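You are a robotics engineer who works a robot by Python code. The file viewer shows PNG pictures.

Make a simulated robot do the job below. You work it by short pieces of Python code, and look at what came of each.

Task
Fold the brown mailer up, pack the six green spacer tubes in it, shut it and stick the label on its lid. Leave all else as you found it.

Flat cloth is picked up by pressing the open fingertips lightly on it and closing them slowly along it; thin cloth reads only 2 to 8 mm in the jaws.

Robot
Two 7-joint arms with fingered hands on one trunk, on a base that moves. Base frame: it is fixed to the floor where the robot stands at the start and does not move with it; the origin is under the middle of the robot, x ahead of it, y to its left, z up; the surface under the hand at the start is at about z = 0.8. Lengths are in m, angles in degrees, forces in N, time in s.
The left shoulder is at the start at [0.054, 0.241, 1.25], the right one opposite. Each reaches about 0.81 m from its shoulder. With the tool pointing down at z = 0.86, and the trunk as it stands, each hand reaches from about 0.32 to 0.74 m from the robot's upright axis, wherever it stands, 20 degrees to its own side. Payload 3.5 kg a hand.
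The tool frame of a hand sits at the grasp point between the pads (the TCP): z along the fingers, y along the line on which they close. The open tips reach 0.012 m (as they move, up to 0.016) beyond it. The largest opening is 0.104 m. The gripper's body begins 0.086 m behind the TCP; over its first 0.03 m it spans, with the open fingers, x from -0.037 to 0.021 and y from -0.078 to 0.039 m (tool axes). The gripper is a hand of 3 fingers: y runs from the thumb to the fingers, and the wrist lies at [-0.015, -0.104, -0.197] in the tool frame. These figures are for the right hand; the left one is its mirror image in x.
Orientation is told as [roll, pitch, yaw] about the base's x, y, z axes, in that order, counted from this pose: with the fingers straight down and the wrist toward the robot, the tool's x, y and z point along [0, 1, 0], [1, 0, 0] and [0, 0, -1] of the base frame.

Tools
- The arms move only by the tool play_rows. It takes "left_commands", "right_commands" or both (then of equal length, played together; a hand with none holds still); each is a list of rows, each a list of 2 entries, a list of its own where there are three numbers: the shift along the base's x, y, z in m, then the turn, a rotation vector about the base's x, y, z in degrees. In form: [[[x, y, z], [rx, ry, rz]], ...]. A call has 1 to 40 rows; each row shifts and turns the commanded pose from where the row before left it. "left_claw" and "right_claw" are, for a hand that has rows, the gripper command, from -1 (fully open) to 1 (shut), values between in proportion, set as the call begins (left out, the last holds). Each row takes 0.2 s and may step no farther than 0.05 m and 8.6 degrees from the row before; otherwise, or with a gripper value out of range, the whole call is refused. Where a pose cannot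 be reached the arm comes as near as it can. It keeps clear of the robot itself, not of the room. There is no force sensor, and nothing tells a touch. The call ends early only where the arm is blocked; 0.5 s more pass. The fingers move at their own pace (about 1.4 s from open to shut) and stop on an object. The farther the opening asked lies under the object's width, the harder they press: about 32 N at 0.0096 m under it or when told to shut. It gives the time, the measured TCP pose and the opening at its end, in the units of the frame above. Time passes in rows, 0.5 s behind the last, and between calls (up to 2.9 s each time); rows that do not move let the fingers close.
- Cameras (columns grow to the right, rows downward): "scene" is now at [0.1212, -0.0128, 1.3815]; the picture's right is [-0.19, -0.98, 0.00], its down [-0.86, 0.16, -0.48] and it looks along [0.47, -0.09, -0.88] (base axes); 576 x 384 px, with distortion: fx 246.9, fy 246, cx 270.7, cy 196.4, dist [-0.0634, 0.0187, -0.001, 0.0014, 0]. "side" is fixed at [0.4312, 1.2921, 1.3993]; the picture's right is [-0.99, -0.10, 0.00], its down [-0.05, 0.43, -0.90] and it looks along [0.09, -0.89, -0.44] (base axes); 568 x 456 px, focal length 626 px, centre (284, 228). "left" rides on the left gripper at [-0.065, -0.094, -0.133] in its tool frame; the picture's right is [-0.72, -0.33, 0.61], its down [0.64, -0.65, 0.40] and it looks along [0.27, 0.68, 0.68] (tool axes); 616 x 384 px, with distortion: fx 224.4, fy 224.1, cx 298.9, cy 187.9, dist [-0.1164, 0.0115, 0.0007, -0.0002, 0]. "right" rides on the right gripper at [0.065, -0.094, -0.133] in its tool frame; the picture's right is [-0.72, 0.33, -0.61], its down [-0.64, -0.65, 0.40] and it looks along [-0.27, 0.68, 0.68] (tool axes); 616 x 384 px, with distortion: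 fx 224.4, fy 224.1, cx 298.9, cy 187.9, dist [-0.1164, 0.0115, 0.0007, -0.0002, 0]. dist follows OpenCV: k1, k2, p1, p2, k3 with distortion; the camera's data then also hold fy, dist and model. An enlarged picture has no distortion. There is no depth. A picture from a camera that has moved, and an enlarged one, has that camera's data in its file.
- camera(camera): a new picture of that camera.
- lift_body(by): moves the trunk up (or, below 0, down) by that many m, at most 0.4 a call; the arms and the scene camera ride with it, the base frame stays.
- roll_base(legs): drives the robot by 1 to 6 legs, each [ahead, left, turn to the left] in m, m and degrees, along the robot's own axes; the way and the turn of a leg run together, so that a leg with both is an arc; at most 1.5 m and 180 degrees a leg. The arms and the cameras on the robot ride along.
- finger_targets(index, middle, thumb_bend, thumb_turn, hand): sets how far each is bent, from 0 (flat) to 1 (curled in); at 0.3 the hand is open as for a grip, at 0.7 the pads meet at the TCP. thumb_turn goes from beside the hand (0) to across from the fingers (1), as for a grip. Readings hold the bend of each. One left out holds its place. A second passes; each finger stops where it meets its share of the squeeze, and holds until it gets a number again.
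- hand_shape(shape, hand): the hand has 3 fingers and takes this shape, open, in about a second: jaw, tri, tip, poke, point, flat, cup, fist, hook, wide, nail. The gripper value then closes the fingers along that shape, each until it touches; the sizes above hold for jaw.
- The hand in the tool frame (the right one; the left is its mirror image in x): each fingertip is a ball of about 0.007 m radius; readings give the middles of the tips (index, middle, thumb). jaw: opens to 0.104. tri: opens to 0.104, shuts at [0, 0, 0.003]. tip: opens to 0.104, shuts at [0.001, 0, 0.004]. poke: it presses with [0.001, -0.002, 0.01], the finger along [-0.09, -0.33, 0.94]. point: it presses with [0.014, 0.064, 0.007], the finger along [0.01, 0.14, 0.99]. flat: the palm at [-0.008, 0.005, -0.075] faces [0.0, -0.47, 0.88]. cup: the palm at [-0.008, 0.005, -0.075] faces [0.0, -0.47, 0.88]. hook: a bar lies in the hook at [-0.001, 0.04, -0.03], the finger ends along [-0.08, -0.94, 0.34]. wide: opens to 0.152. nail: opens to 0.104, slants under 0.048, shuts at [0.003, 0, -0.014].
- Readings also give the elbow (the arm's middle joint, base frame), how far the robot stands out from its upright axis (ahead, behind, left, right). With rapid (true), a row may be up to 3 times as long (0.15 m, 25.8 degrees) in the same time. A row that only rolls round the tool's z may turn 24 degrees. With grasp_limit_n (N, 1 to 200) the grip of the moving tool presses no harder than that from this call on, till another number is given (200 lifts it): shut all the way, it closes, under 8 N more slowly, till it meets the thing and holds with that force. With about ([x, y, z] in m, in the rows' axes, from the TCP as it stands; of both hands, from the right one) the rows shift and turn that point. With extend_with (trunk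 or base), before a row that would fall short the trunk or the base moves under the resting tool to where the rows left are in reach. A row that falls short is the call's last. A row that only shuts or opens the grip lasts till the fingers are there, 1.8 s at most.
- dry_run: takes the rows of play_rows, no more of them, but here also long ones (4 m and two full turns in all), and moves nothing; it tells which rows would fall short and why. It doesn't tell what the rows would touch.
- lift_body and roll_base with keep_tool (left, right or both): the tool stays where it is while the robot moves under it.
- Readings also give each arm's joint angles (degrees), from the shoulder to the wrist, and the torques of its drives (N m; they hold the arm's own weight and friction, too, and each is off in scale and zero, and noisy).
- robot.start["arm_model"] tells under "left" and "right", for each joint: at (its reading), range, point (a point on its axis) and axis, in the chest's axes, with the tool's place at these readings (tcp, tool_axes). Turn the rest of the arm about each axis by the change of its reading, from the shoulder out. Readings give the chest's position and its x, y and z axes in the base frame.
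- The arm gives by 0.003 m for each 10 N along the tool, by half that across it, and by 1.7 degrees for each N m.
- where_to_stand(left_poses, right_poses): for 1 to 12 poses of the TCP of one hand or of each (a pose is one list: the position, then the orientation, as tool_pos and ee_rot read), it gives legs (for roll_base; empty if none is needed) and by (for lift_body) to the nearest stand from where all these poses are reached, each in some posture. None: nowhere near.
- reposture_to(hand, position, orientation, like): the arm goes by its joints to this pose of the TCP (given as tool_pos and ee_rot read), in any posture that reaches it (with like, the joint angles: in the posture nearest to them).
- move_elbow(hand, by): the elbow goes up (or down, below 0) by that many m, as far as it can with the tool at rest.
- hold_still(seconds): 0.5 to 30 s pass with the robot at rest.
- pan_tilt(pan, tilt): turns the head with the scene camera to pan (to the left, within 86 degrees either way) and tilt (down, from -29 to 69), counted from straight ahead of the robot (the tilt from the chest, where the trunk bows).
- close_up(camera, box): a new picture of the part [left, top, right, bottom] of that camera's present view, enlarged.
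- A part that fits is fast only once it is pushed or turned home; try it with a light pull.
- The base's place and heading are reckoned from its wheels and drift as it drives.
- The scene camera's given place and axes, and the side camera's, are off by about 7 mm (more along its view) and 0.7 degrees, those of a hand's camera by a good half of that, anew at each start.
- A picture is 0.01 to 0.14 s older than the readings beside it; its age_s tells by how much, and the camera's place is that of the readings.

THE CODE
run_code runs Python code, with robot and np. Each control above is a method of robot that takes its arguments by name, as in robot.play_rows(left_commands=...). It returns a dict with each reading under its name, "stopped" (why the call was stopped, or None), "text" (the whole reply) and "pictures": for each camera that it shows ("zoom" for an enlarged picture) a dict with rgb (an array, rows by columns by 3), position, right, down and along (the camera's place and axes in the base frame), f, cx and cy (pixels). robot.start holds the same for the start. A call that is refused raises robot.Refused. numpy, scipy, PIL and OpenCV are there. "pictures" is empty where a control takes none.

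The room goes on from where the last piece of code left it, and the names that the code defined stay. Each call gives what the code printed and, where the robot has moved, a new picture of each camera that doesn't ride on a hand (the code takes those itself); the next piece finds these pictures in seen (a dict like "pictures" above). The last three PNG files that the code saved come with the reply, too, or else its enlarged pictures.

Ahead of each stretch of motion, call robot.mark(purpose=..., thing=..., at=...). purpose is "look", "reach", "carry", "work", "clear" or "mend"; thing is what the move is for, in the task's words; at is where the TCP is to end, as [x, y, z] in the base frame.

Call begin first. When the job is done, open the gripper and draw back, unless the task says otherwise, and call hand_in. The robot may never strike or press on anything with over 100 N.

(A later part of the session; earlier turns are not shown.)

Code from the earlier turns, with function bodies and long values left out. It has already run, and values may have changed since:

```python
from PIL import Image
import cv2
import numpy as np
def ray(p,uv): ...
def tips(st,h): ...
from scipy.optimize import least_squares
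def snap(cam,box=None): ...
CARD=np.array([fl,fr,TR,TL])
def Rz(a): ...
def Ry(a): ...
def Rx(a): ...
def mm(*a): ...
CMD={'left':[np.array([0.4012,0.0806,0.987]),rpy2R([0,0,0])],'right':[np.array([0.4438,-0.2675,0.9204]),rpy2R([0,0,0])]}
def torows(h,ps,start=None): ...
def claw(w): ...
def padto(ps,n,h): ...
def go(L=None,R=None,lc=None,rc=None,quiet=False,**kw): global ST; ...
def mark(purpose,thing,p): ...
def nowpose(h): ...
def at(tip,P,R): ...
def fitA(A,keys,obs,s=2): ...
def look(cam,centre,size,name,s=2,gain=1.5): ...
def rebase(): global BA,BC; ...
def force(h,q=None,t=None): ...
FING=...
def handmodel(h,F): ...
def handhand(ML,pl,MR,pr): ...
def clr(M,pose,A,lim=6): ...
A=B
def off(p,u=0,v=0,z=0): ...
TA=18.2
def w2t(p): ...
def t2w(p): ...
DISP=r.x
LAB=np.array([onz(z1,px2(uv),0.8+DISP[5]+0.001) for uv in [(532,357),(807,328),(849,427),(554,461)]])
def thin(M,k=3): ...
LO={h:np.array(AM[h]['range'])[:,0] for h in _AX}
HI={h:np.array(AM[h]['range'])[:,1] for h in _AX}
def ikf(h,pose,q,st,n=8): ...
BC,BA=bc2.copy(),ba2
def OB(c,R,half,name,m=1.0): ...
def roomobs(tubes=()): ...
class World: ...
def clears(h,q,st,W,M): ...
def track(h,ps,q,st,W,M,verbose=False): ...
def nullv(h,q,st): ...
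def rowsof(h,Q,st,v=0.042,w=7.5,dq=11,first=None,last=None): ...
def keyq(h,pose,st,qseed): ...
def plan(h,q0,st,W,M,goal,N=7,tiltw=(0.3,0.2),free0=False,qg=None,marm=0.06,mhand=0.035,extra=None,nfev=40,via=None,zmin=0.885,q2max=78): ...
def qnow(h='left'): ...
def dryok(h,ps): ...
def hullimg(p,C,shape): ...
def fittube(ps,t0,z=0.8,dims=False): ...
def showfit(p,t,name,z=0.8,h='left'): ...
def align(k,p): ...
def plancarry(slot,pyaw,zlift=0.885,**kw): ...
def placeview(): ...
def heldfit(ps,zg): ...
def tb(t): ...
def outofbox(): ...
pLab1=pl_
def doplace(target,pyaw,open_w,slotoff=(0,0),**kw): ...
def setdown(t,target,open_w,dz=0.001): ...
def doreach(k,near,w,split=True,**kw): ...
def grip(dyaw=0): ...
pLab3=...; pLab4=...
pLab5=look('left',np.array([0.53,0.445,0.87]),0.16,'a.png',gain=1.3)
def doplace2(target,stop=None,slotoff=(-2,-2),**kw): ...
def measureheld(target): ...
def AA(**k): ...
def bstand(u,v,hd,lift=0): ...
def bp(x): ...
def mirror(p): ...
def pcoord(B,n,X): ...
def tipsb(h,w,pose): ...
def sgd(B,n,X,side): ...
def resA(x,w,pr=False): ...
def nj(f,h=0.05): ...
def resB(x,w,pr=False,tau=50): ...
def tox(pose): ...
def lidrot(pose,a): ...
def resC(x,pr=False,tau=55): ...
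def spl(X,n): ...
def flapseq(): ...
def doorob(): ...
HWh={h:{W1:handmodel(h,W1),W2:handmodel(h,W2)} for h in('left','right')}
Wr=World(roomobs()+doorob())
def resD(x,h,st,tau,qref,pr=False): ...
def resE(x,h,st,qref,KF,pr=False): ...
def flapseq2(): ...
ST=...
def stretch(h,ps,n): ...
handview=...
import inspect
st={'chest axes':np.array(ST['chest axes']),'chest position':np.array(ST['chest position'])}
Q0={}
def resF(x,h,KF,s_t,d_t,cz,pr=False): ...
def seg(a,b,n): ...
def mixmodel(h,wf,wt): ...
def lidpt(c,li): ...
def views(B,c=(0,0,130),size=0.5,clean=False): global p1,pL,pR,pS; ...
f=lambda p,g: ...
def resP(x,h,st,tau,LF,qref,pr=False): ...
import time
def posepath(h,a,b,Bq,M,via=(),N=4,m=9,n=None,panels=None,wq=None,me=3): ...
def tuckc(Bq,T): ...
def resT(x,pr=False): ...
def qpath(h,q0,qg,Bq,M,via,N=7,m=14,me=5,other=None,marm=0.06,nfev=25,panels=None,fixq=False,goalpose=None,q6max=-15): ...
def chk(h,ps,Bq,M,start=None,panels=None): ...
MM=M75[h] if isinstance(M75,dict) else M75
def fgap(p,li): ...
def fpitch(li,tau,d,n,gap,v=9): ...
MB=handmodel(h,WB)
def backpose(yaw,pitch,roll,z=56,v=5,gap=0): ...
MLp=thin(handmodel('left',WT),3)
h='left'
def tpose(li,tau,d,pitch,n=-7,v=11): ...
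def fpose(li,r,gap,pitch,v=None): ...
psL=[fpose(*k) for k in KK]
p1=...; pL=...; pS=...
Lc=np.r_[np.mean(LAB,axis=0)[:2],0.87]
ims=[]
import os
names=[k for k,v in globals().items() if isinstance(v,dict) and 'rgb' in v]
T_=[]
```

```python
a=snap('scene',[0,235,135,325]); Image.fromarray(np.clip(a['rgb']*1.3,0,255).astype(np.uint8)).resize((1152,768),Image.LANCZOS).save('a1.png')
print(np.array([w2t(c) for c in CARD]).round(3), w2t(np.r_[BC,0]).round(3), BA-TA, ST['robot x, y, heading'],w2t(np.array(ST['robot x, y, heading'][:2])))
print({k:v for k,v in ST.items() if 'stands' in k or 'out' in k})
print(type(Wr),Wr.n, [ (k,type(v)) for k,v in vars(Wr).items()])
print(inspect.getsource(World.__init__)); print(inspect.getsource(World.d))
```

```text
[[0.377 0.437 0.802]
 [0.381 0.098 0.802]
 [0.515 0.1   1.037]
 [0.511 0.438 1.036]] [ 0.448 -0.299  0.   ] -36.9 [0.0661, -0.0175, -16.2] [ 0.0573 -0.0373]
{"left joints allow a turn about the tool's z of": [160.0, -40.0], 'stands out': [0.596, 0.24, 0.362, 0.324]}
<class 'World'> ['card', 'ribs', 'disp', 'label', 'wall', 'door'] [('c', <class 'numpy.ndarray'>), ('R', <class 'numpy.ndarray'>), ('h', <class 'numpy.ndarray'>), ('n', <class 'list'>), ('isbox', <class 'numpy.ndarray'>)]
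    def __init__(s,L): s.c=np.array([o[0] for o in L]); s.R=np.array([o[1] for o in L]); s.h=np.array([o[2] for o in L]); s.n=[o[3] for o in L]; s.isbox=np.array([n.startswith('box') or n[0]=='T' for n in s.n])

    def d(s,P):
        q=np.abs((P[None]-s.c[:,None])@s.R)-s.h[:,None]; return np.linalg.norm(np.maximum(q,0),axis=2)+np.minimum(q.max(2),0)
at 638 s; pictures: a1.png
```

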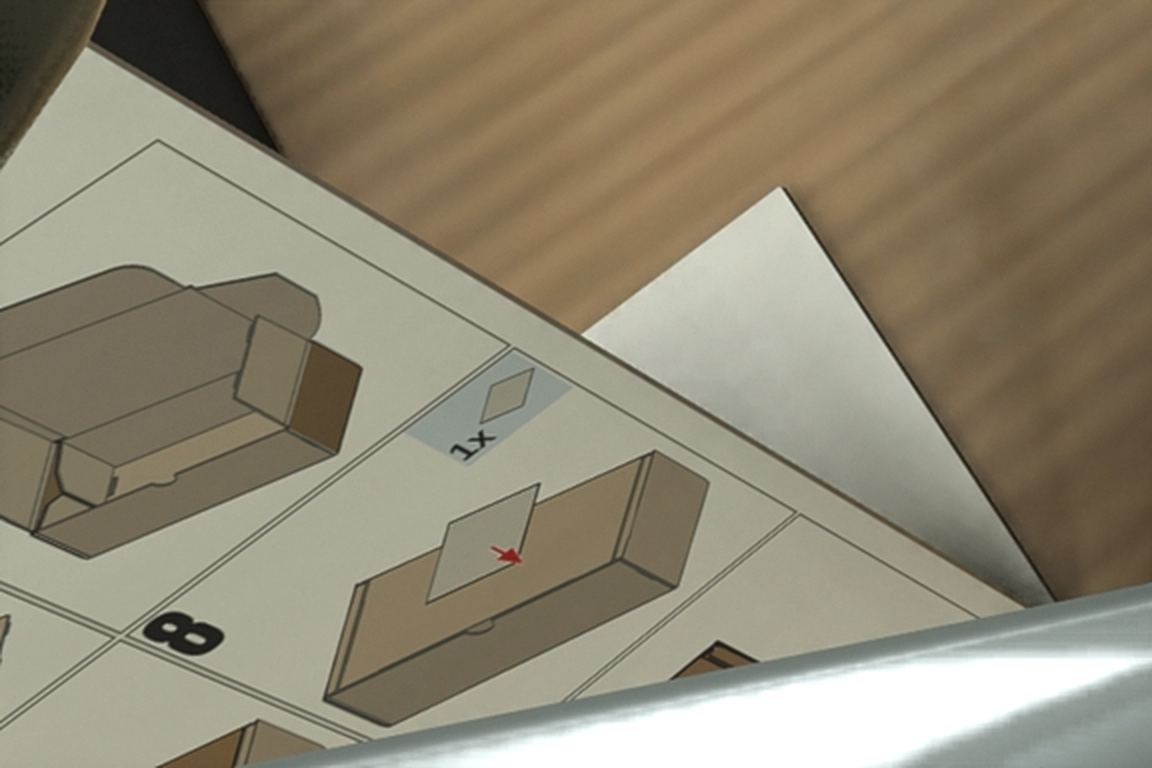

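```python
LT=np.array([w2t(np.r_[c[:2],0])[:2] for c in LAB]); print(LT.round(4))
LA=18.0-TA   # label axis in the table frame
Lend=(LT[1]+LT[2])/2; print(Lend)
def labori(hd,al=0,ro=0):
    """hand horizontal, thumb on top; hd = world heading of the fingers; al tilts the fingers down; ro rolls about the fingers"""
    Rh=np.array([[0,0,1],[-1,0,0],[0,-1,0.]])   # columns x,y,z: z ahead, y down
    return Rz(hd)@Ry(al)@Rx(ro)@Rh
def grasp(gam,al=0,ro=0,du=0.011,dv=0.018):
    sg=-np.sign(gam); P=t2w(Lend+Rz(LA)[:2,:2]@np.array([du,sg*dv])); R=labori(TA+LA+gam,al,ro); return at([0,0,0.0035],np.r_[P,0.870],R)
for hh in HWh: HWh[hh][0.02]=thin(handmodel(hh,0.02),4)
Wc=World([o for o in roomobs() if o[3] not in('label','disp')]+doorob())
rng=np.random.default_rng(0)
def allik(h,pose,st,n=14,step=12):
    out=[]
    for _ in range(n):
        q=rng.uniform([0,5,-110,40,-130,-90,-140],[120,70,20,120,130,90,140])
        q,e=ikf(h,pose,q,st,60)
        if e>0.5: continue
        if any(np.abs(q-o).max()<15 for o in out): continue
        out.append(q)
        for sg in (1,-1):
            qq=q.copy(); prev=None
            for k in range(25):
                nv=nullv(h,qq,st); nv=nv*(sg if prev is None else np.sign(nv@prev)); prev=nv
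                q2,e=ikf(h,pose,qq+nv*step,st,8)
                if e>0.5 or np.abs(q2-qq).max()<2: break
                qq=q2; out.append(qq)
    return out
def score(h,q,st,W=Wc):
    p,R,ca,ch=clears(h,q,st,W,HWh[h][0.02]); lim=np.minimum(q-LO[h],HI[h]-q).min(); return ca.min(),ch.min(),lim
def best(h,pose,st,W=Wc,k=2):
    S=[(q,)+score(h,q,st,W) for q in allik(h,pose,st)]; S=[s for s in S if s[3]>8 and 0<s[0][1]<85 and s[0][3]>20]
    S.sort(key=lambda s:-min(s[1],0.07)-min(s[3],25)*0.001); res=[]
    for s in S:
        if all(np.abs(s[0]-r[0]).max()>100 for r in res): res.append(s)
    return res[:k]
t0=time.time()
for gam in (60,70,80,90,105,-90,-105):
  for al in (0,12):
    for s_ in best('left',grasp(gam,al),st): print('left',gam,al,s_[0].round(0),np.round(s_[1:],3))
print(time.time()-t0)
```

```text
[[0.7422 0.2177]
 [0.6276 0.2181]
 [0.6268 0.295 ]
 [0.7419 0.2949]]
[0.6272 0.2566]
left 60 0 [  79.   59. -125.   98.   42.  -91.  -23.] [-0.029  0.008 21.889]
left 60 0 [   7.    6.   17.   98.  -46.  -87. -106.] [-0.034  0.008 27.854]
left 60 12 [  77.   68. -115.  103.   44.  -85.  -32.] [-0.015  0.004 30.104]
left 60 12 [  74.   68. -112.  103. -137.   86.  147.] [-0.015  0.004 24.783]
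left 70 0 [  80.   55. -125.   90.   52.  -91.  -21.] [-0.006  0.017 22.475]
left 70 0 [  16.    0.   24.   90.  -56.  -88. -104.] [-0.014  0.017 23.161]
left 70 12 [  85.   63. -123.   96.   55.  -84.  -27.] [ 0.011  0.032 23.652]
left 70 12 [  80.   64. -117.   96. -127.   86.  152.] [ 0.01   0.032 20.174]
left 80 0 [  80.   51. -125.   81.   61.  -91.  -21.] [ 0.017  0.037 22.408]
left 80 0 [ 23.   0.  27.  81. -61. -92. -97.] [-0.009  0.037 23.354]
left 80 12 [  86.   59. -125.   88.   64.  -84.  -24.] [ 0.031  0.047 22.151]
left 80 12 [  24.    1.   31.   88.  -49.  -96. -105.] [-0.024  0.047 18.885]
left 90 0 [  79.   48. -123.   70.   69.  -92.  -22.] [ 0.03   0.061 23.009]
left 90 0 [ 32.   0.  34.  70. -68. -93. -91.] [ 0.001  0.061 21.906]
left 90 12 [  86.   56. -125.   79.   73.  -84.  -23.] [ 0.05   0.064 21.759]
left 90 12 [  88.   55. -129.   79. -106.   82.  158.] [ 0.052  0.064 14.461]
left 105 0 [  76.    0.  121.   50. -154.  -65.  -63.] [0.055 0.098 9.812]
left 105 0 [  39.   13.   23.   50.  -52. -106.  -72.] [-0.026  0.098  8.854]
left 105 12 [  85.   51. -126.   64.   85.  -85.  -23.] [ 0.067  0.093 21.289]
left 105 12 [  86.   50. -129.   64.  -93.   83.  157.] [ 0.069  0.093 14.787]
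left -90 12 [  56.   82. -115.   47.    3.   69. -137.] [ 0.012  0.062 31.801]
left -90 12 [  72.   50.  139.   47.   95.   96. -160.] [0.02  0.062 8.011]
4.984318017959595
at 638 s; pictures: none, as the robot has not moved
```

```python
obs=[(pS,'oL',(-80.5,125.5),(706,846)),(pS,'oL',(80.5,125.5),(182,745)),(pS,'oL',(-80.5,198.3),(714,591)),(pS,'oL',(80.5,198.3),(173,498)),(pS,'oR',(-80.5,-198.3),(1028,307)),(p1,'oL',(-80.5,198.3),(236,613)),(p1,'oR',(-80.5,-198.3),(962,523)),(p1,'oL',(-80.5,125.5),(298,697)),(p1,'oR',(80.5,-198.3),(889,178)),(pL,'oR',(80.5,-198.3),(717,108)),(pL,'oR',(-80.5,-198.3),(1001,314)),(pL,'oL',(-80.5,198.3),(480,674))]
B=fitA(A,['u','v','yaw'],obs); A.update(u=B['u'],v=B['v'],yaw=B['yaw'],lid=91,tuck=90,dL=89,dR=89); rebase()
def placep(hd,al,ro=0,u=46,v=18,z=106): return at([0,0,0.0035],mm(u,v,z),labori(BA+hd,al,ro))
for hd,u,v in ((-95,46,18),(-90,46,18),(-5,-18,46),(85,-46,-18)):
  for al in (28,40):
    for s_ in best('left',placep(hd,al,u=u,v=v),st,k=3): print('left',hd,al,s_[0].round(0),np.round(s_[1:],3))
```

```text
{'u': 2.1, 'v': -1.0, 'yaw': -0.6} res [1.4 2.6 0.1 1.  1.1 2.5 3.2 1.2 2.3 1.3 0.6 1.9]
box at [ 0.5209 -0.1453] -19.3
left -95 28 [ 77.  24. -91.  72.  98. -62. 124.] [ 0.074  0.269 46.895]
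left -95 28 [  85.   23. -103.   72.  -72.   55.  -58.] [ 0.103  0.269 43.642]
left -95 40 [  96.   16. -119.   73.  110.  -54.  131.] [ 0.162  0.3   28.404]
left -95 40 [ 79.  20. -90.  73. -94.  71. -46.] [ 0.089  0.3   42.519]
left -90 28 [  92.   22. -116.   76.  -64.   45.  -54.] [ 0.134  0.262 30.846]
left -90 28 [ 81.  25. -98.  76. 100. -55. 131.] [ 0.088  0.262 41.054]
left -90 40 [ 78.  20. -89.  75.  84. -71. 141.] [ 0.084  0.295 31.288]
left -90 40 [  96.   16. -119.   75.  -71.   52.  -42.] [ 0.163  0.295 27.834]
left -5 28 [  81.   21. -106.  113. -137.   77.   95.] [ 0.087  0.252 26.878]
left -5 28 [  91.   17. -118.  113.   47.  -69.  -77.] [ 0.138  0.252 29.454]
left -5 40 [  89.   19. -109.  106. -116.   71.   87.] [ 0.129  0.27  37.636]
left -5 40 [  96.   16. -117.  106.   68.  -64.  -90.] [ 0.162  0.27  30.282]
at 638 s; pictures: none, as the robot has not moved
```

```python
print(FING.keys())
for hh in ('left','right'):
    q=qnow(hh)
    for _ in range(5): q,e=ikf(hh,CMD[hh],q,st)
    Q0[hh]=q
shut=lambda: OB(np.r_[BC,0.838],Rz(BA),(0.081,0.128,0.038),'box')
WLb=World(roomobs()+doorob()+[shut()])
h='left'; GP=grasp(87,12,du=0.011,dv=0.016); PG=(GP[0]-Rz(TA+LA+87)@np.array([0.055,0,0])+np.array([0,0,0.004]),GP[1])
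upL=off(CMD[h],-3,8,40); q1=keyq(h,upL,st,Q0[h])
qg=keyq(h,PG,st,[86,56,-125,79,73,-84,-23]); print(qg.round(0),score(h,qg,st),score(h,keyq(h,GP,st,qg),st))
M30=thin(handmodel(h,0.035),4)
t0=time.time(); Qp,t_,cost=plan(h,q1,st,WLb,M30,lambda t:PG,N=7,qg=qg,marm=0.06,mhand=0.03,zmin=0.87,nfev=40); print(time.time()-t0,cost)
RL=rowsof(h,Qp,st,first=upL,last=PG); q,o,Q=track(h,RL+seg(PG,GP,3),q1,st,Wc,M30,verbose=True); print(len(RL),o)
```

```text
dict_keys(['open', 'shut'])
[  86.   50. -124.   80.   74.  -87.  -20.] (np.float64(0.049750780493933236), np.float64(0.06070464578728589), np.float64(23.154868153222964)) (np.float64(0.044658270140596465), np.float64(0.058789482224929954), np.float64(21.050807462166503))
0.7764930725097656 236.31800679783686
[ 0.427 -0.242  0.926] [ 78.  22. -93. 112.  44. -89.  83.] e0.0 card 0.079 card 0.294
[ 0.436 -0.226  0.924] [ 80.  22. -96. 113.  43. -90.  78.] e0.0 card 0.085 card 0.287
[ 0.445 -0.209  0.923] [ 81.  23. -98. 115.  43. -91.  73.] e0.0 card 0.09 card 0.279
[ 0.455 -0.191  0.922] [  83.   24. -101.  116.   43.  -92.   68.] e0.0 card 0.095 card 0.261
[ 0.466 -0.172  0.92 ] [  84.   26. -104.  117.   43.  -92.   62.] e0.0 card 0.1 card 0.241
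[ 0.477 -0.151  0.918] [  86.   27. -106.  118.   44.  -92.   57.] e0.0 card 0.105 card 0.22
[ 0.488 -0.129  0.915] [  87.   29. -109.  119.   45.  -92.   50.] e0.1 card 0.109 card 0.198
[ 0.5   -0.106  0.912] [  88.   30. -111.  118.   47.  -92.   44.] e0.1 card 0.11 card 0.178
[ 0.512 -0.081  0.908] [  89.   32. -114.  118.   49.  -91.   37.] e0.1 card 0.109 card 0.157
[ 0.526 -0.054  0.904] [  90.   34. -116.  116.   52.  -91.   30.] e0.1 card 0.103 card 0.138
[ 0.54  -0.024  0.901] [  91.   36. -118.  113.   55.  -91.   23.] e0.0 card 0.096 card 0.121
[0.555 0.007 0.897] [  91.   38. -120.  110.   59.  -91.   15.] e0.0 card 0.088 card 0.107
[0.572 0.04  0.893] [  91.   40. -122.  105.   63.  -90.    8.] e0.0 card 0.076 ribs 0.087
[0.587 0.073 0.89 ] [  90.   43. -122.   99.   67.  -90.    1.] e0.0 card 0.066 ribs 0.073
[0.604 0.107 0.887] [  90.   46. -122.   92.   72.  -89.   -5.] e0.0 card 0.06 ribs 0.071
[0.62  0.144 0.881] [  88.   48. -123.   85.   74.  -88.  -13.] e0.0 card 0.055 card 0.058
[0.635 0.182 0.875] [  87.   50. -125.   80.   74.  -86.  -20.] e0.0 card 0.05 card 0.052
[0.636 0.2   0.873] [  87.   52. -125.   81.   73.  -85.  -21.] e0.0 card 0.047 card 0.049
[0.637 0.219 0.872] [  87.   54. -126.   82.   72.  -84.  -22.] e0.0 card 0.045 card 0.05
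[0.638 0.237 0.871] [  87.   57. -127.   82.   71.  -83.  -23.] e0.0 card 0.045 card 0.052
17 {'err': 0.089, 'arm': 0.045, 'hand': 0.049, 'room': 0.049, 'q4': 79.868, 'lim': 20.246, 'dq': 7.384, 'ka': 'card', 'kh': 'card', 'kr': 'card'}
at 638 s; pictures: none, as the robot has not moved
```

```python
xr=tox(CMD['right']); print(xr.round(0))
RU=[off(CMD['right'],7,0,8),off(CMD['right'],12,-3,34),off(CMD['right'],6,-14,60)]
mark('clear','lid of the mailer',upL[0])
go([off(CMD['left'],-0.5,1,12),off(CMD['left'],-2,4,28),upL],RU)
mark('reach','label',GP[0])
ST=robot.hand_shape(shape='tip',hand='left'); print(ST['left_fingertips'],ST['left_bend'],ST['left_gripper_width'])
p1=look('scene',mm(0,0,70),0.42,'a1.png',gain=1.8); pS=look('side',mm(0,20,90),0.32,'a2.png',gain=1.5); pL=snap('left'); handview(pL,'a3.png',None,gain=1.8)
```

```text
[ 94.   7.  56.  86.  -0. -15.]
left tcp(box) [-50.7  18.5 130.4] dev [-0.4  1.5  2.1] rotdev [ 0.1 -0.1 -0.1] w 0.0626 jaw [0.45, 0.45, 0.47, 1.0]
    tips(box) [[-13.5, 12.8, 119.0], [-13.6, 29.7, 119.3], [-91.0, 17.9, 135.3]] q [77.2, 20.9, -91.2, 110.3, 44.8, -87.7, 88.0]
right tcp(box) [101.8  -7.2 116.6] dev [ 1.4 -0.2  0.6] rotdev [-0.   0.  -0.1] w 0.05 jaw [0.51, 0.5, 0.51, 1.0]
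    tips(box) [[100.0, 25.2, 111.8], [115.2, 23.6, 115.3], [99.7, -39.9, 113.7]] q [56.5, 8.8, -47.4, 68.7, 57.2, -65.6, -50.1]
[[-0.0006, 0.0578, 0.0018], [0.0094, -0.0034, -0.0449], [0.0003, -0.0587, 0.002]] [0.3, 0.92, 0.33, 0.97] 0.0989
at 640 s; pictures: scene, side, a1.png, a2.png, a3.png
```

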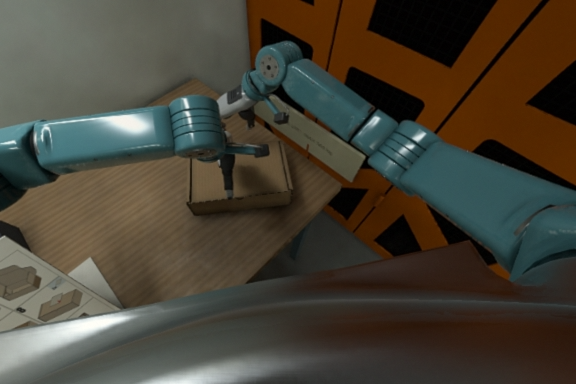

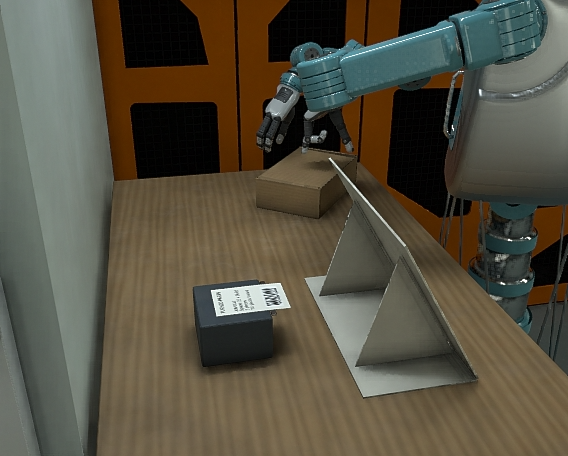

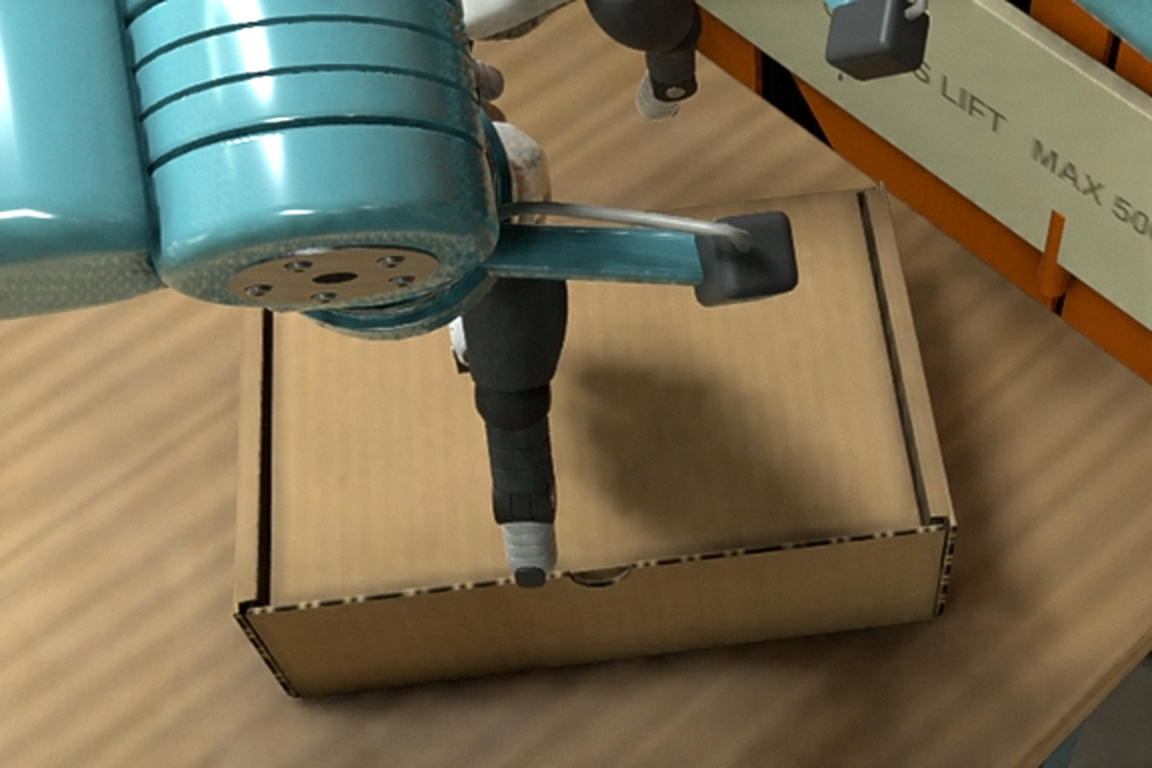

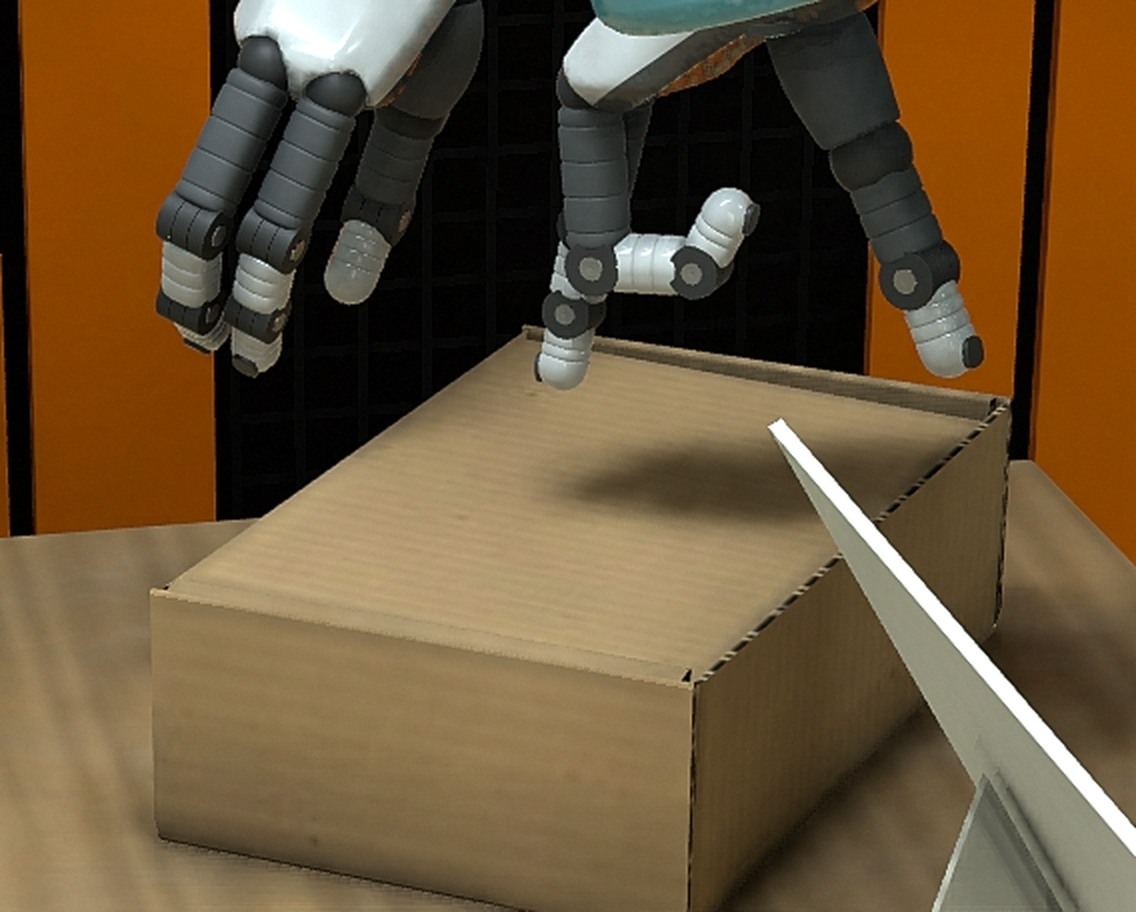

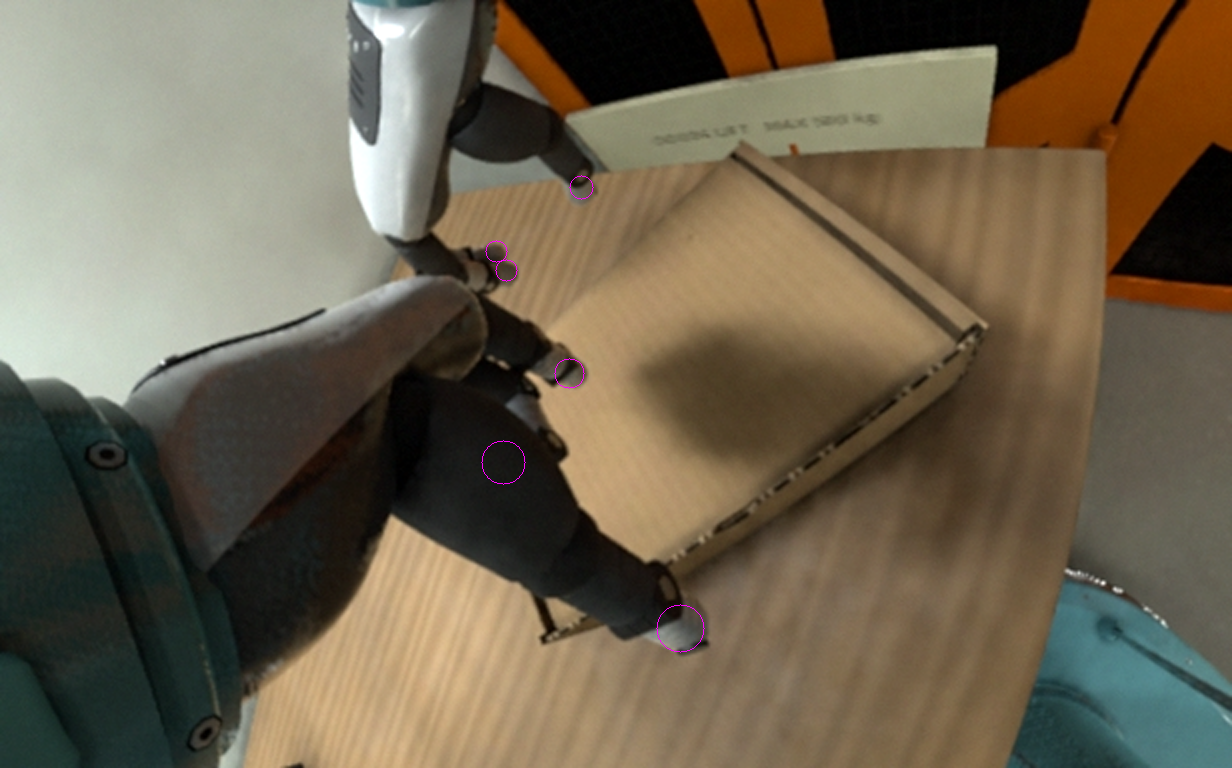

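```python
h='left'; GP=grasp(87,12,du=0.0095,dv=0.013); PG=(GP[0]-Rz(TA+LA+87)@np.array([0.035,0,0])+np.array([0,0,0.002]),GP[1])
qg=keyq(h,PG,st,[86,56,-125,79,73,-84,-23]); Qp,t_,cost=plan(h,qnow(h),st,WLb,M30,lambda t:PG,N=7,qg=qg,marm=0.06,mhand=0.022,zmin=0.87,nfev=40)
RL=rowsof(h,Qp,st,first=tuple(CMD[h]),last=PG); q,o,Q=track(h,RL,qnow(h),st,Wc,M30); print(len(RL),q.round(0),o); print(track(h,RL,qnow(h),st,WLb,M30)[1])
RW=[tuple(CMD['right'])]*2+spl(np.array([tox(CMD['right']),[72,-40,130,86,-3,-13],[35,-80,135,86,-6,-11],[10,-100,130,86,-8,-10]]),5)
print(chk('right',RW,A,MB),[handhand(M30,a,thin(MB),b) for a,b in zip(RL,RW)],track('right',RW,qnow('right'),st,Wr,MM)[:2])
t=robot.dry_run(left_commands=torows('left',RL),right_commands=torows('right',padto(RW,len(RL),'right')))['text']; print(t[:60])
if t.startswith('every row') and o['arm']>0.04:
    mark('reach','label',GP[0])
    go(RL,RW,lc=claw(0.026))
    print(ST['left_fingertips'],np.array([w2t(x) for x in tips(ST,'left')]).round(4))
    c_=GP[0]
    pS=look('side',c_,0.2,None); handview(pS,'a1.png',None,gain=1.3); pL=look('left',c_,0.16,None); handview(pL,'a2.png',None,gain=1.3); pL0=snap('left'); handview(pL0,'a3.png',None,gain=1.3)
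```

```text
21 [  91.   51. -132.   81.   76.  -82.  -20.] {'err': 0.085, 'arm': 0.048, 'hand': 0.044, 'room': 0.044, 'q4': 81.452, 'lim': 14.6, 'dq': 6.94, 'ka': 'card', 'kh': 'card', 'kr': 'card'}
{'err': 0.085, 'arm': 0.048, 'hand': 0.007, 'room': 0.007, 'q4': 81.452, 'lim': 14.6, 'dq': 6.94, 'ka': 'card', 'kh': 'disp', 'kr': 'disp'}
[33, 33, 34, 40, 44, 44, 40] [58.8, 64.1, 63.4, 64.3, 72.2, 87.2, 101.6] (array([ 48.6957,  26.5505, -46.1829,  99.7619,  59.1042, -81.2253, -36.5815]), {'err': 0.075, 'arm': 0.221, 'hand': 0.28, 'room': 0.28, 'q4': 69.612, 'lim': 32.236, 'dq': 7.503, 'ka': 'door', 'kh': 'door', 'kr': 'door'})
every row is in reach
left fingertips at the last pose, as n
left tcp(box) [-163.6  514.4   76.4] dev [-2.5  0.3  3.7] rotdev [ 0.1  0.  -0. ] w 0.0225 tip [0.59, 0.93, 0.61, 1.0]
    tips(box) [[-163.8, 513.8, 56.6], [-130.8, 482.3, 89.9], [-167.9, 521.0, 96.6]] q [85.4, 53.7, -123.0, 81.8, 71.1, -86.3, -21.1]
right tcp(box) [ 10.9 -99.6 130.2] dev [0.9 0.4 0.2] rotdev [0.3 0.1 0.3] w 0.05 jaw [0.51, 0.5, 0.52, 1.0]
    tips(box) [[8.1, -68.0, 121.5], [23.6, -69.2, 123.6], [8.9, -132.3, 131.8]] q [48.8, 26.2, -46.3, 98.9, 59.3, -81.0, -37.2]
[[-0.0005, 0.0195, 0.0037], [0.009, -0.0039, -0.0468], [0.0001, -0.0214, 0.0036]] [[0.6323 0.2065 0.8566]
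 [0.6393 0.1615 0.8899]
 [0.6333 0.2148 0.8966]]
at 645 s; pictures: scene, side, a1.png, a2.png, a3.png
```

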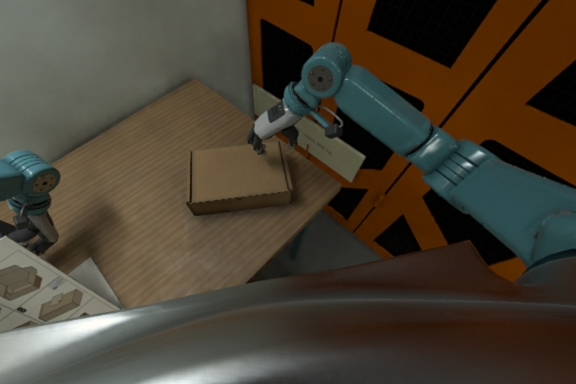

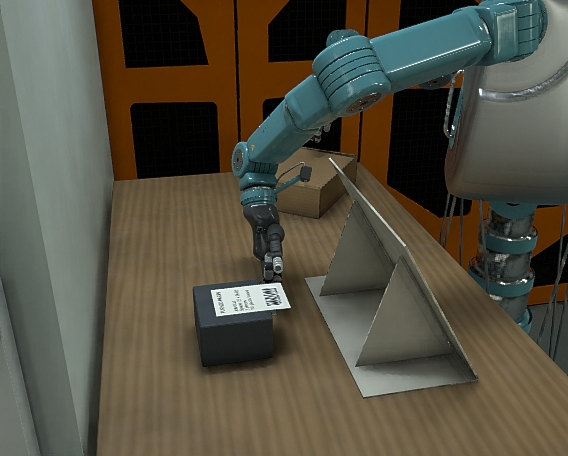

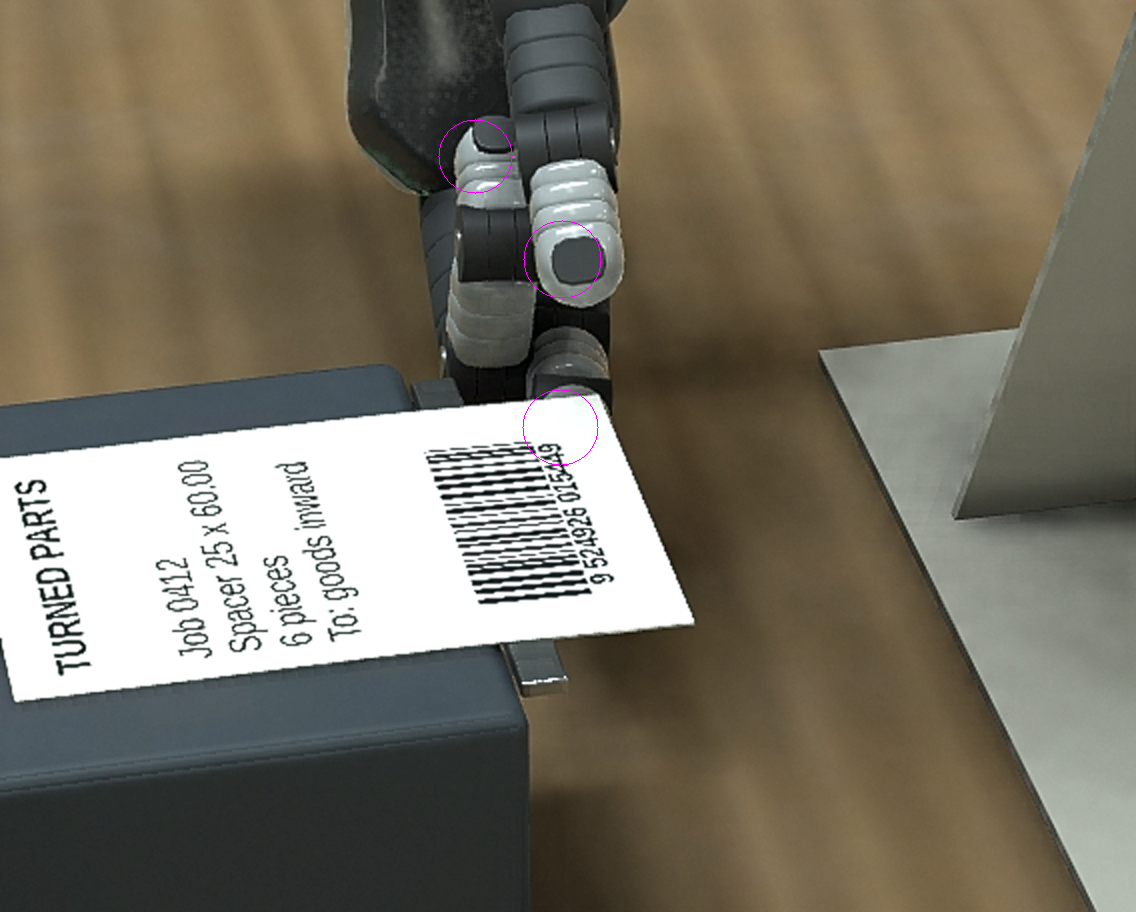

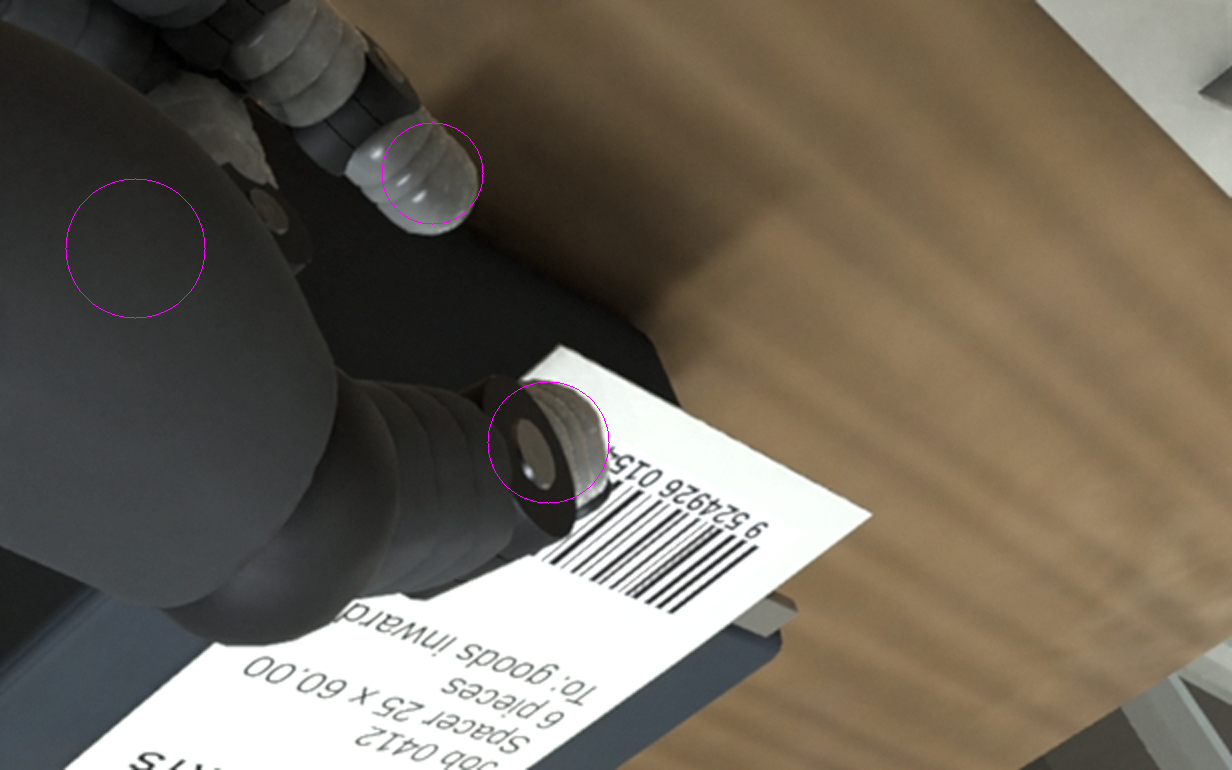

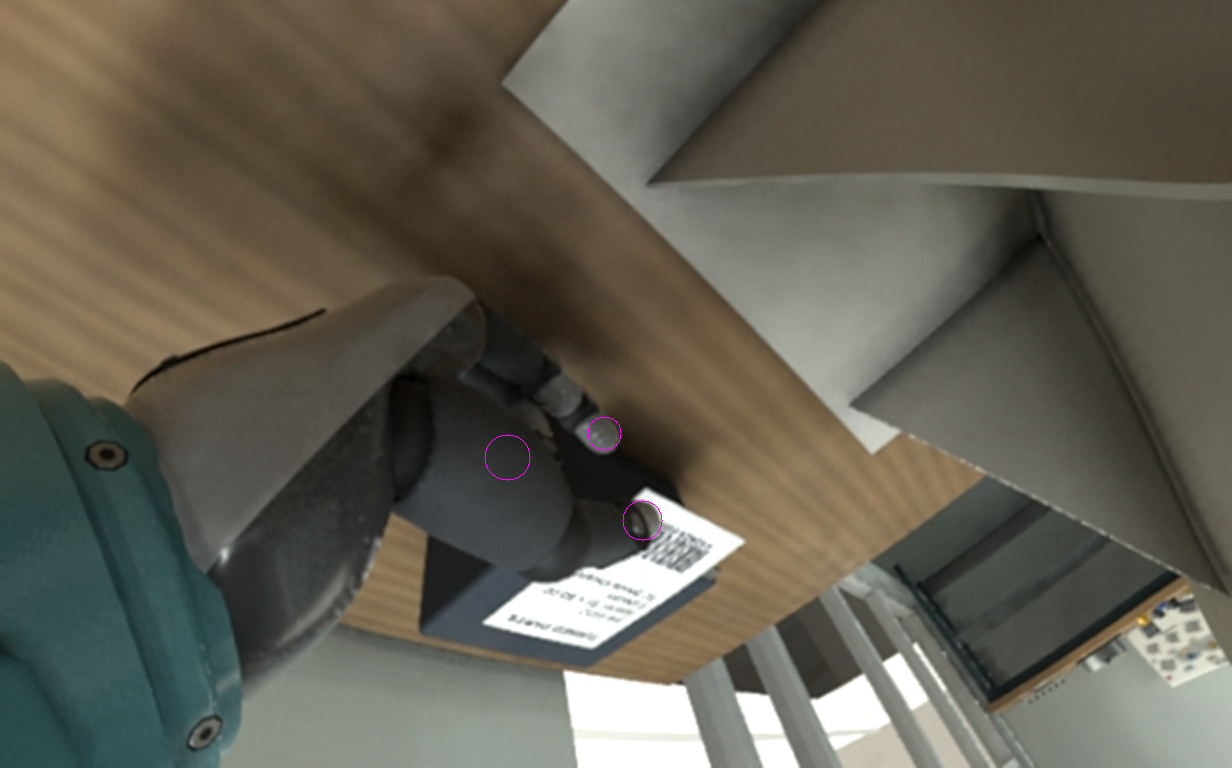

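```python
LQ=np.array([[0,-38.5,0],[0,38.5,0],[115,-38.5,0],[115,38.5,0.]])/1000   # near-right, near-left, far-right, far-left
def labfit(obs,x0,free=range(6)):
    free=list(free)
    def P(x): R=Rz(x[3])@Ry(x[4])@Rx(x[5]); return x[:3]/1000+LQ@R.T
    def full(y): x=np.array(x0,float); x[free]=y; return x
    def f(y):
        X=P(full(y)); o=[]
        for p,i,uv in obs:
            o_,d=ray(p,(np.array(uv,float)+.5)/2-.5); o+=list(np.cross(X[i]-o_,d)*1000)
        return np.array(o)
    r=least_squares(f,np.array(x0,float)[free]); x=full(r.x); print('res',np.linalg.norm(r.fun.reshape(-1,3),axis=1).round(1)); return x,P(x)
x0=np.r_[t2w(Lend)*1000,870,18,0,0]
oh=[(pL,0,(561,346)),(pL,1,(872,515)),(pL0,2,(484,622)),(pL0,3,(593,648))]; os_=[(pS,0,(599,394)),(pS,1,(694,624)),(pS,3,(16,702))]
for nm,o,fr in (('hand',oh,range(4)),('both',oh+os_,range(4)),('side',os_,[0,1,3])):
    x,X=labfit(o,x0,fr); print(nm,(np.array([w2t(p) for p in X])*1000).round(1).tolist(),x[3].round(1))
def tri(a,b):
    (o1,d1),(o2,d2)=a,b; t=np.linalg.lstsq(np.c_[d1,-d2],o2-o1,rcond=None)[0]; return (o1+d1*t[0]+o2+d2*t[1])/2,np.linalg.norm(o1+d1*t[0]-o2-d2*t[1])
rr=lambda p,uv: ray(p,(np.array(uv,float)+.5)/2-.5)
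X,e=tri(rr(pL,(556,447)),rr(pS,(579,262))); print('thumb seen',w2t(X)*1000,e*1000)
X,e=tri(rr(pL,(561,346)),rr(pS,(599,394))); print('corner seen',w2t(X)*1000,e*1000)
print('cmd',w2t(CMD['left'][0])*1000,'read',w2t(np.array(ST['left_tool_pos']))*1000,'cam',w2t(nowpose('left')[0])*1000)
```

```text
res [0.2 0.2 0.3 0.5]
hand [[635.5, 229.0, 874.2], [635.1, 306.0, 874.2], [750.5, 229.6, 874.2], [750.1, 306.6, 874.2]] 18.5
res [2.5 3.3 0.6 1.8 2.4 2.  3.4]
both [[631.1, 225.9, 876.2], [630.5, 302.9, 876.2], [746.1, 226.8, 876.2], [745.5, 303.8, 876.2]] 18.6
res [0.2 0.2 0.4]
side [[627.2, 218.1, 870.0], [626.8, 295.1, 870.0], [742.2, 218.7, 870.0], [741.8, 295.7, 870.0]] 18.5
thumb seen [631.7732 215.905  896.9315] 2.6233783499320404
corner seen [631.4974 226.7871 876.1585] 4.812266609309023
cmd [634.5317 205.1615 872.7277] read [632.7824 206.9113 876.4   ] cam [634.4866 207.0447 876.1598]
at 645 s; pictures: none, as the robot has not moved
```

```python
def toff(p,a,b,c): return (p[0]+Rz(TA)@np.array([a,b,c])/1000,p[1])
c0=tuple(CMD['left']); ps=[toff(c0,4.5,8,-0.5),toff(c0,7.5,19,-1.2),toff(c0,8,28.5,-1.5)]
mark('reach','label',ps[-1][0])
go(ps,None)
c_=CMD['left'][0]
pS=look('side',c_,0.2,None); handview(pS,'a1.png',None,gain=1.3); pL=look('left',c_,0.16,None); handview(pL,'a2.png',None,gain=1.3); pL0=snap('left')
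```

```text
left tcp(box) [-173.2  542.2   74.2] dev [-1.1  0.7  3. ] rotdev [ 0.1 -0.   0. ] w 0.0225 tip [0.59, 0.93, 0.61, 1.0]
    tips(box) [[-173.4, 541.6, 54.4], [-140.4, 510.1, 87.7], [-177.6, 548.8, 94.4]] q [85.0, 56.6, -123.2, 80.2, 69.6, -84.1, -24.6]
at 646 s; pictures: scene, side, a1.png, a2.png
```

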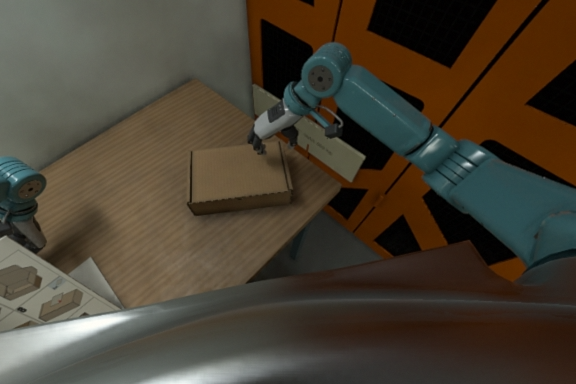

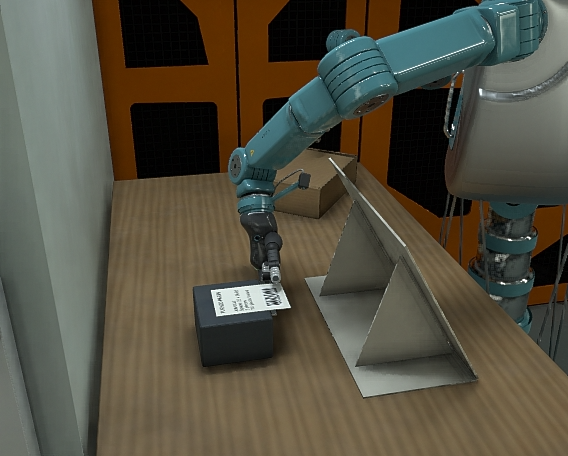

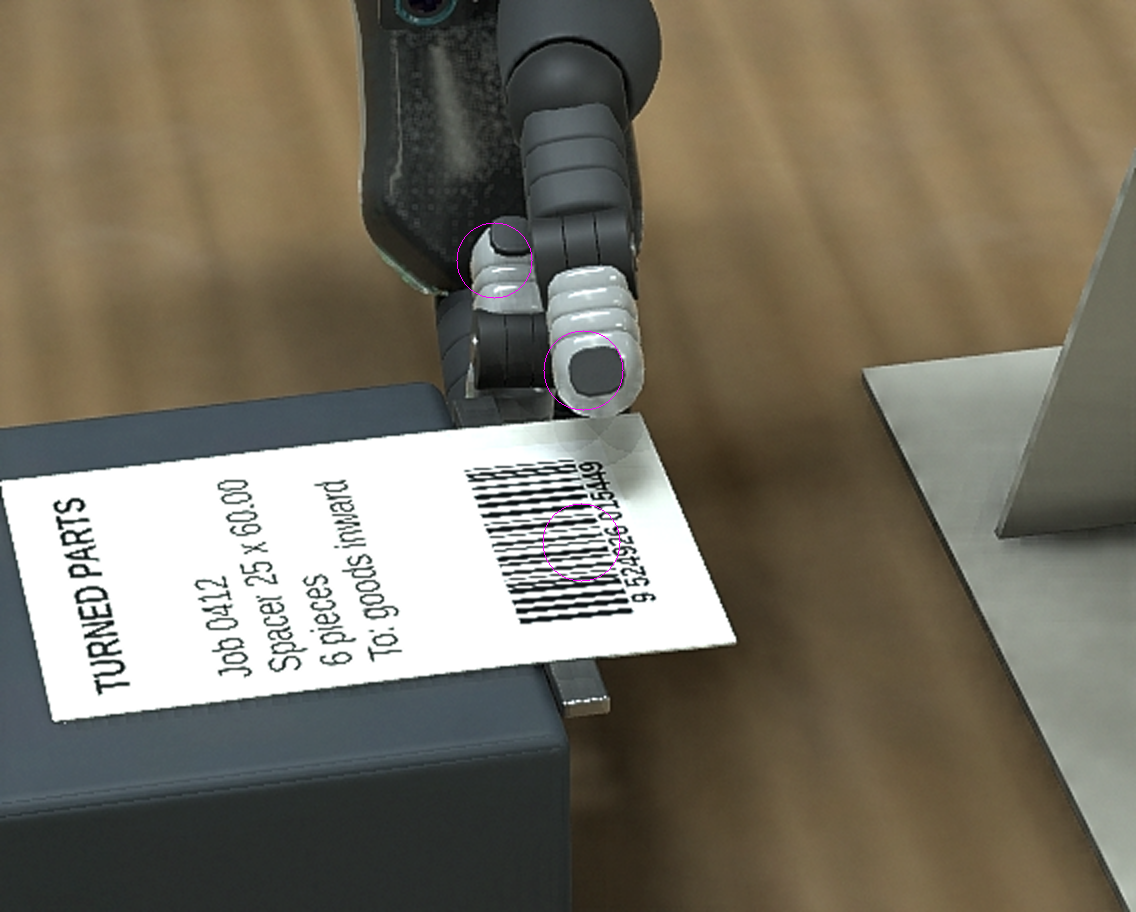

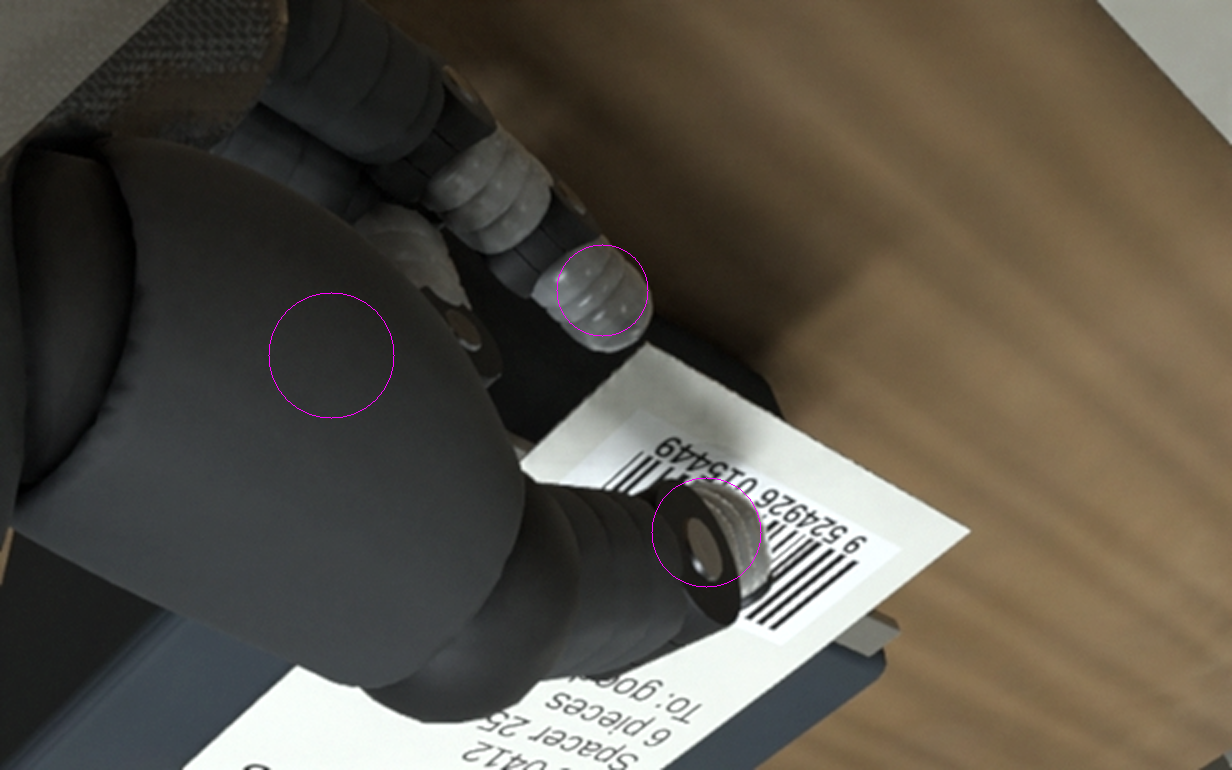

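```python
go([tuple(CMD['left'])],None,lc=1,grasp_limit_n=12); print(ST['left_fingertips'])
pS=look('side',c_+Rz(TA)@np.array([0.03,0.02,0]),0.22,None); handview(pS,'a1.png',None,gain=1.3); pL=look('left',c_,0.2,None); handview(pL,'a2.png',None,gain=1.3)
```

```text
left tcp(box) [-172.5  543.7   73.4] dev [-0.3  2.2  2.2] rotdev [ 0.1 -0.1  0. ] w 0.0006 tip [0.71, 0.94, 0.69, 1.0]
    tips(box) [[-175.3, 543.1, 68.9], [-138.6, 509.8, 87.4], [-174.7, 546.5, 80.8]] q [85.0, 56.7, -123.2, 80.2, 69.5, -84.1, -24.6]
[[-0.0027, 0.0042, 0.0021], [0.0089, -0.004, -0.049], [-0.0003, -0.008, 0.002]]
at 647 s; pictures: scene, side, a1.png, a2.png
```

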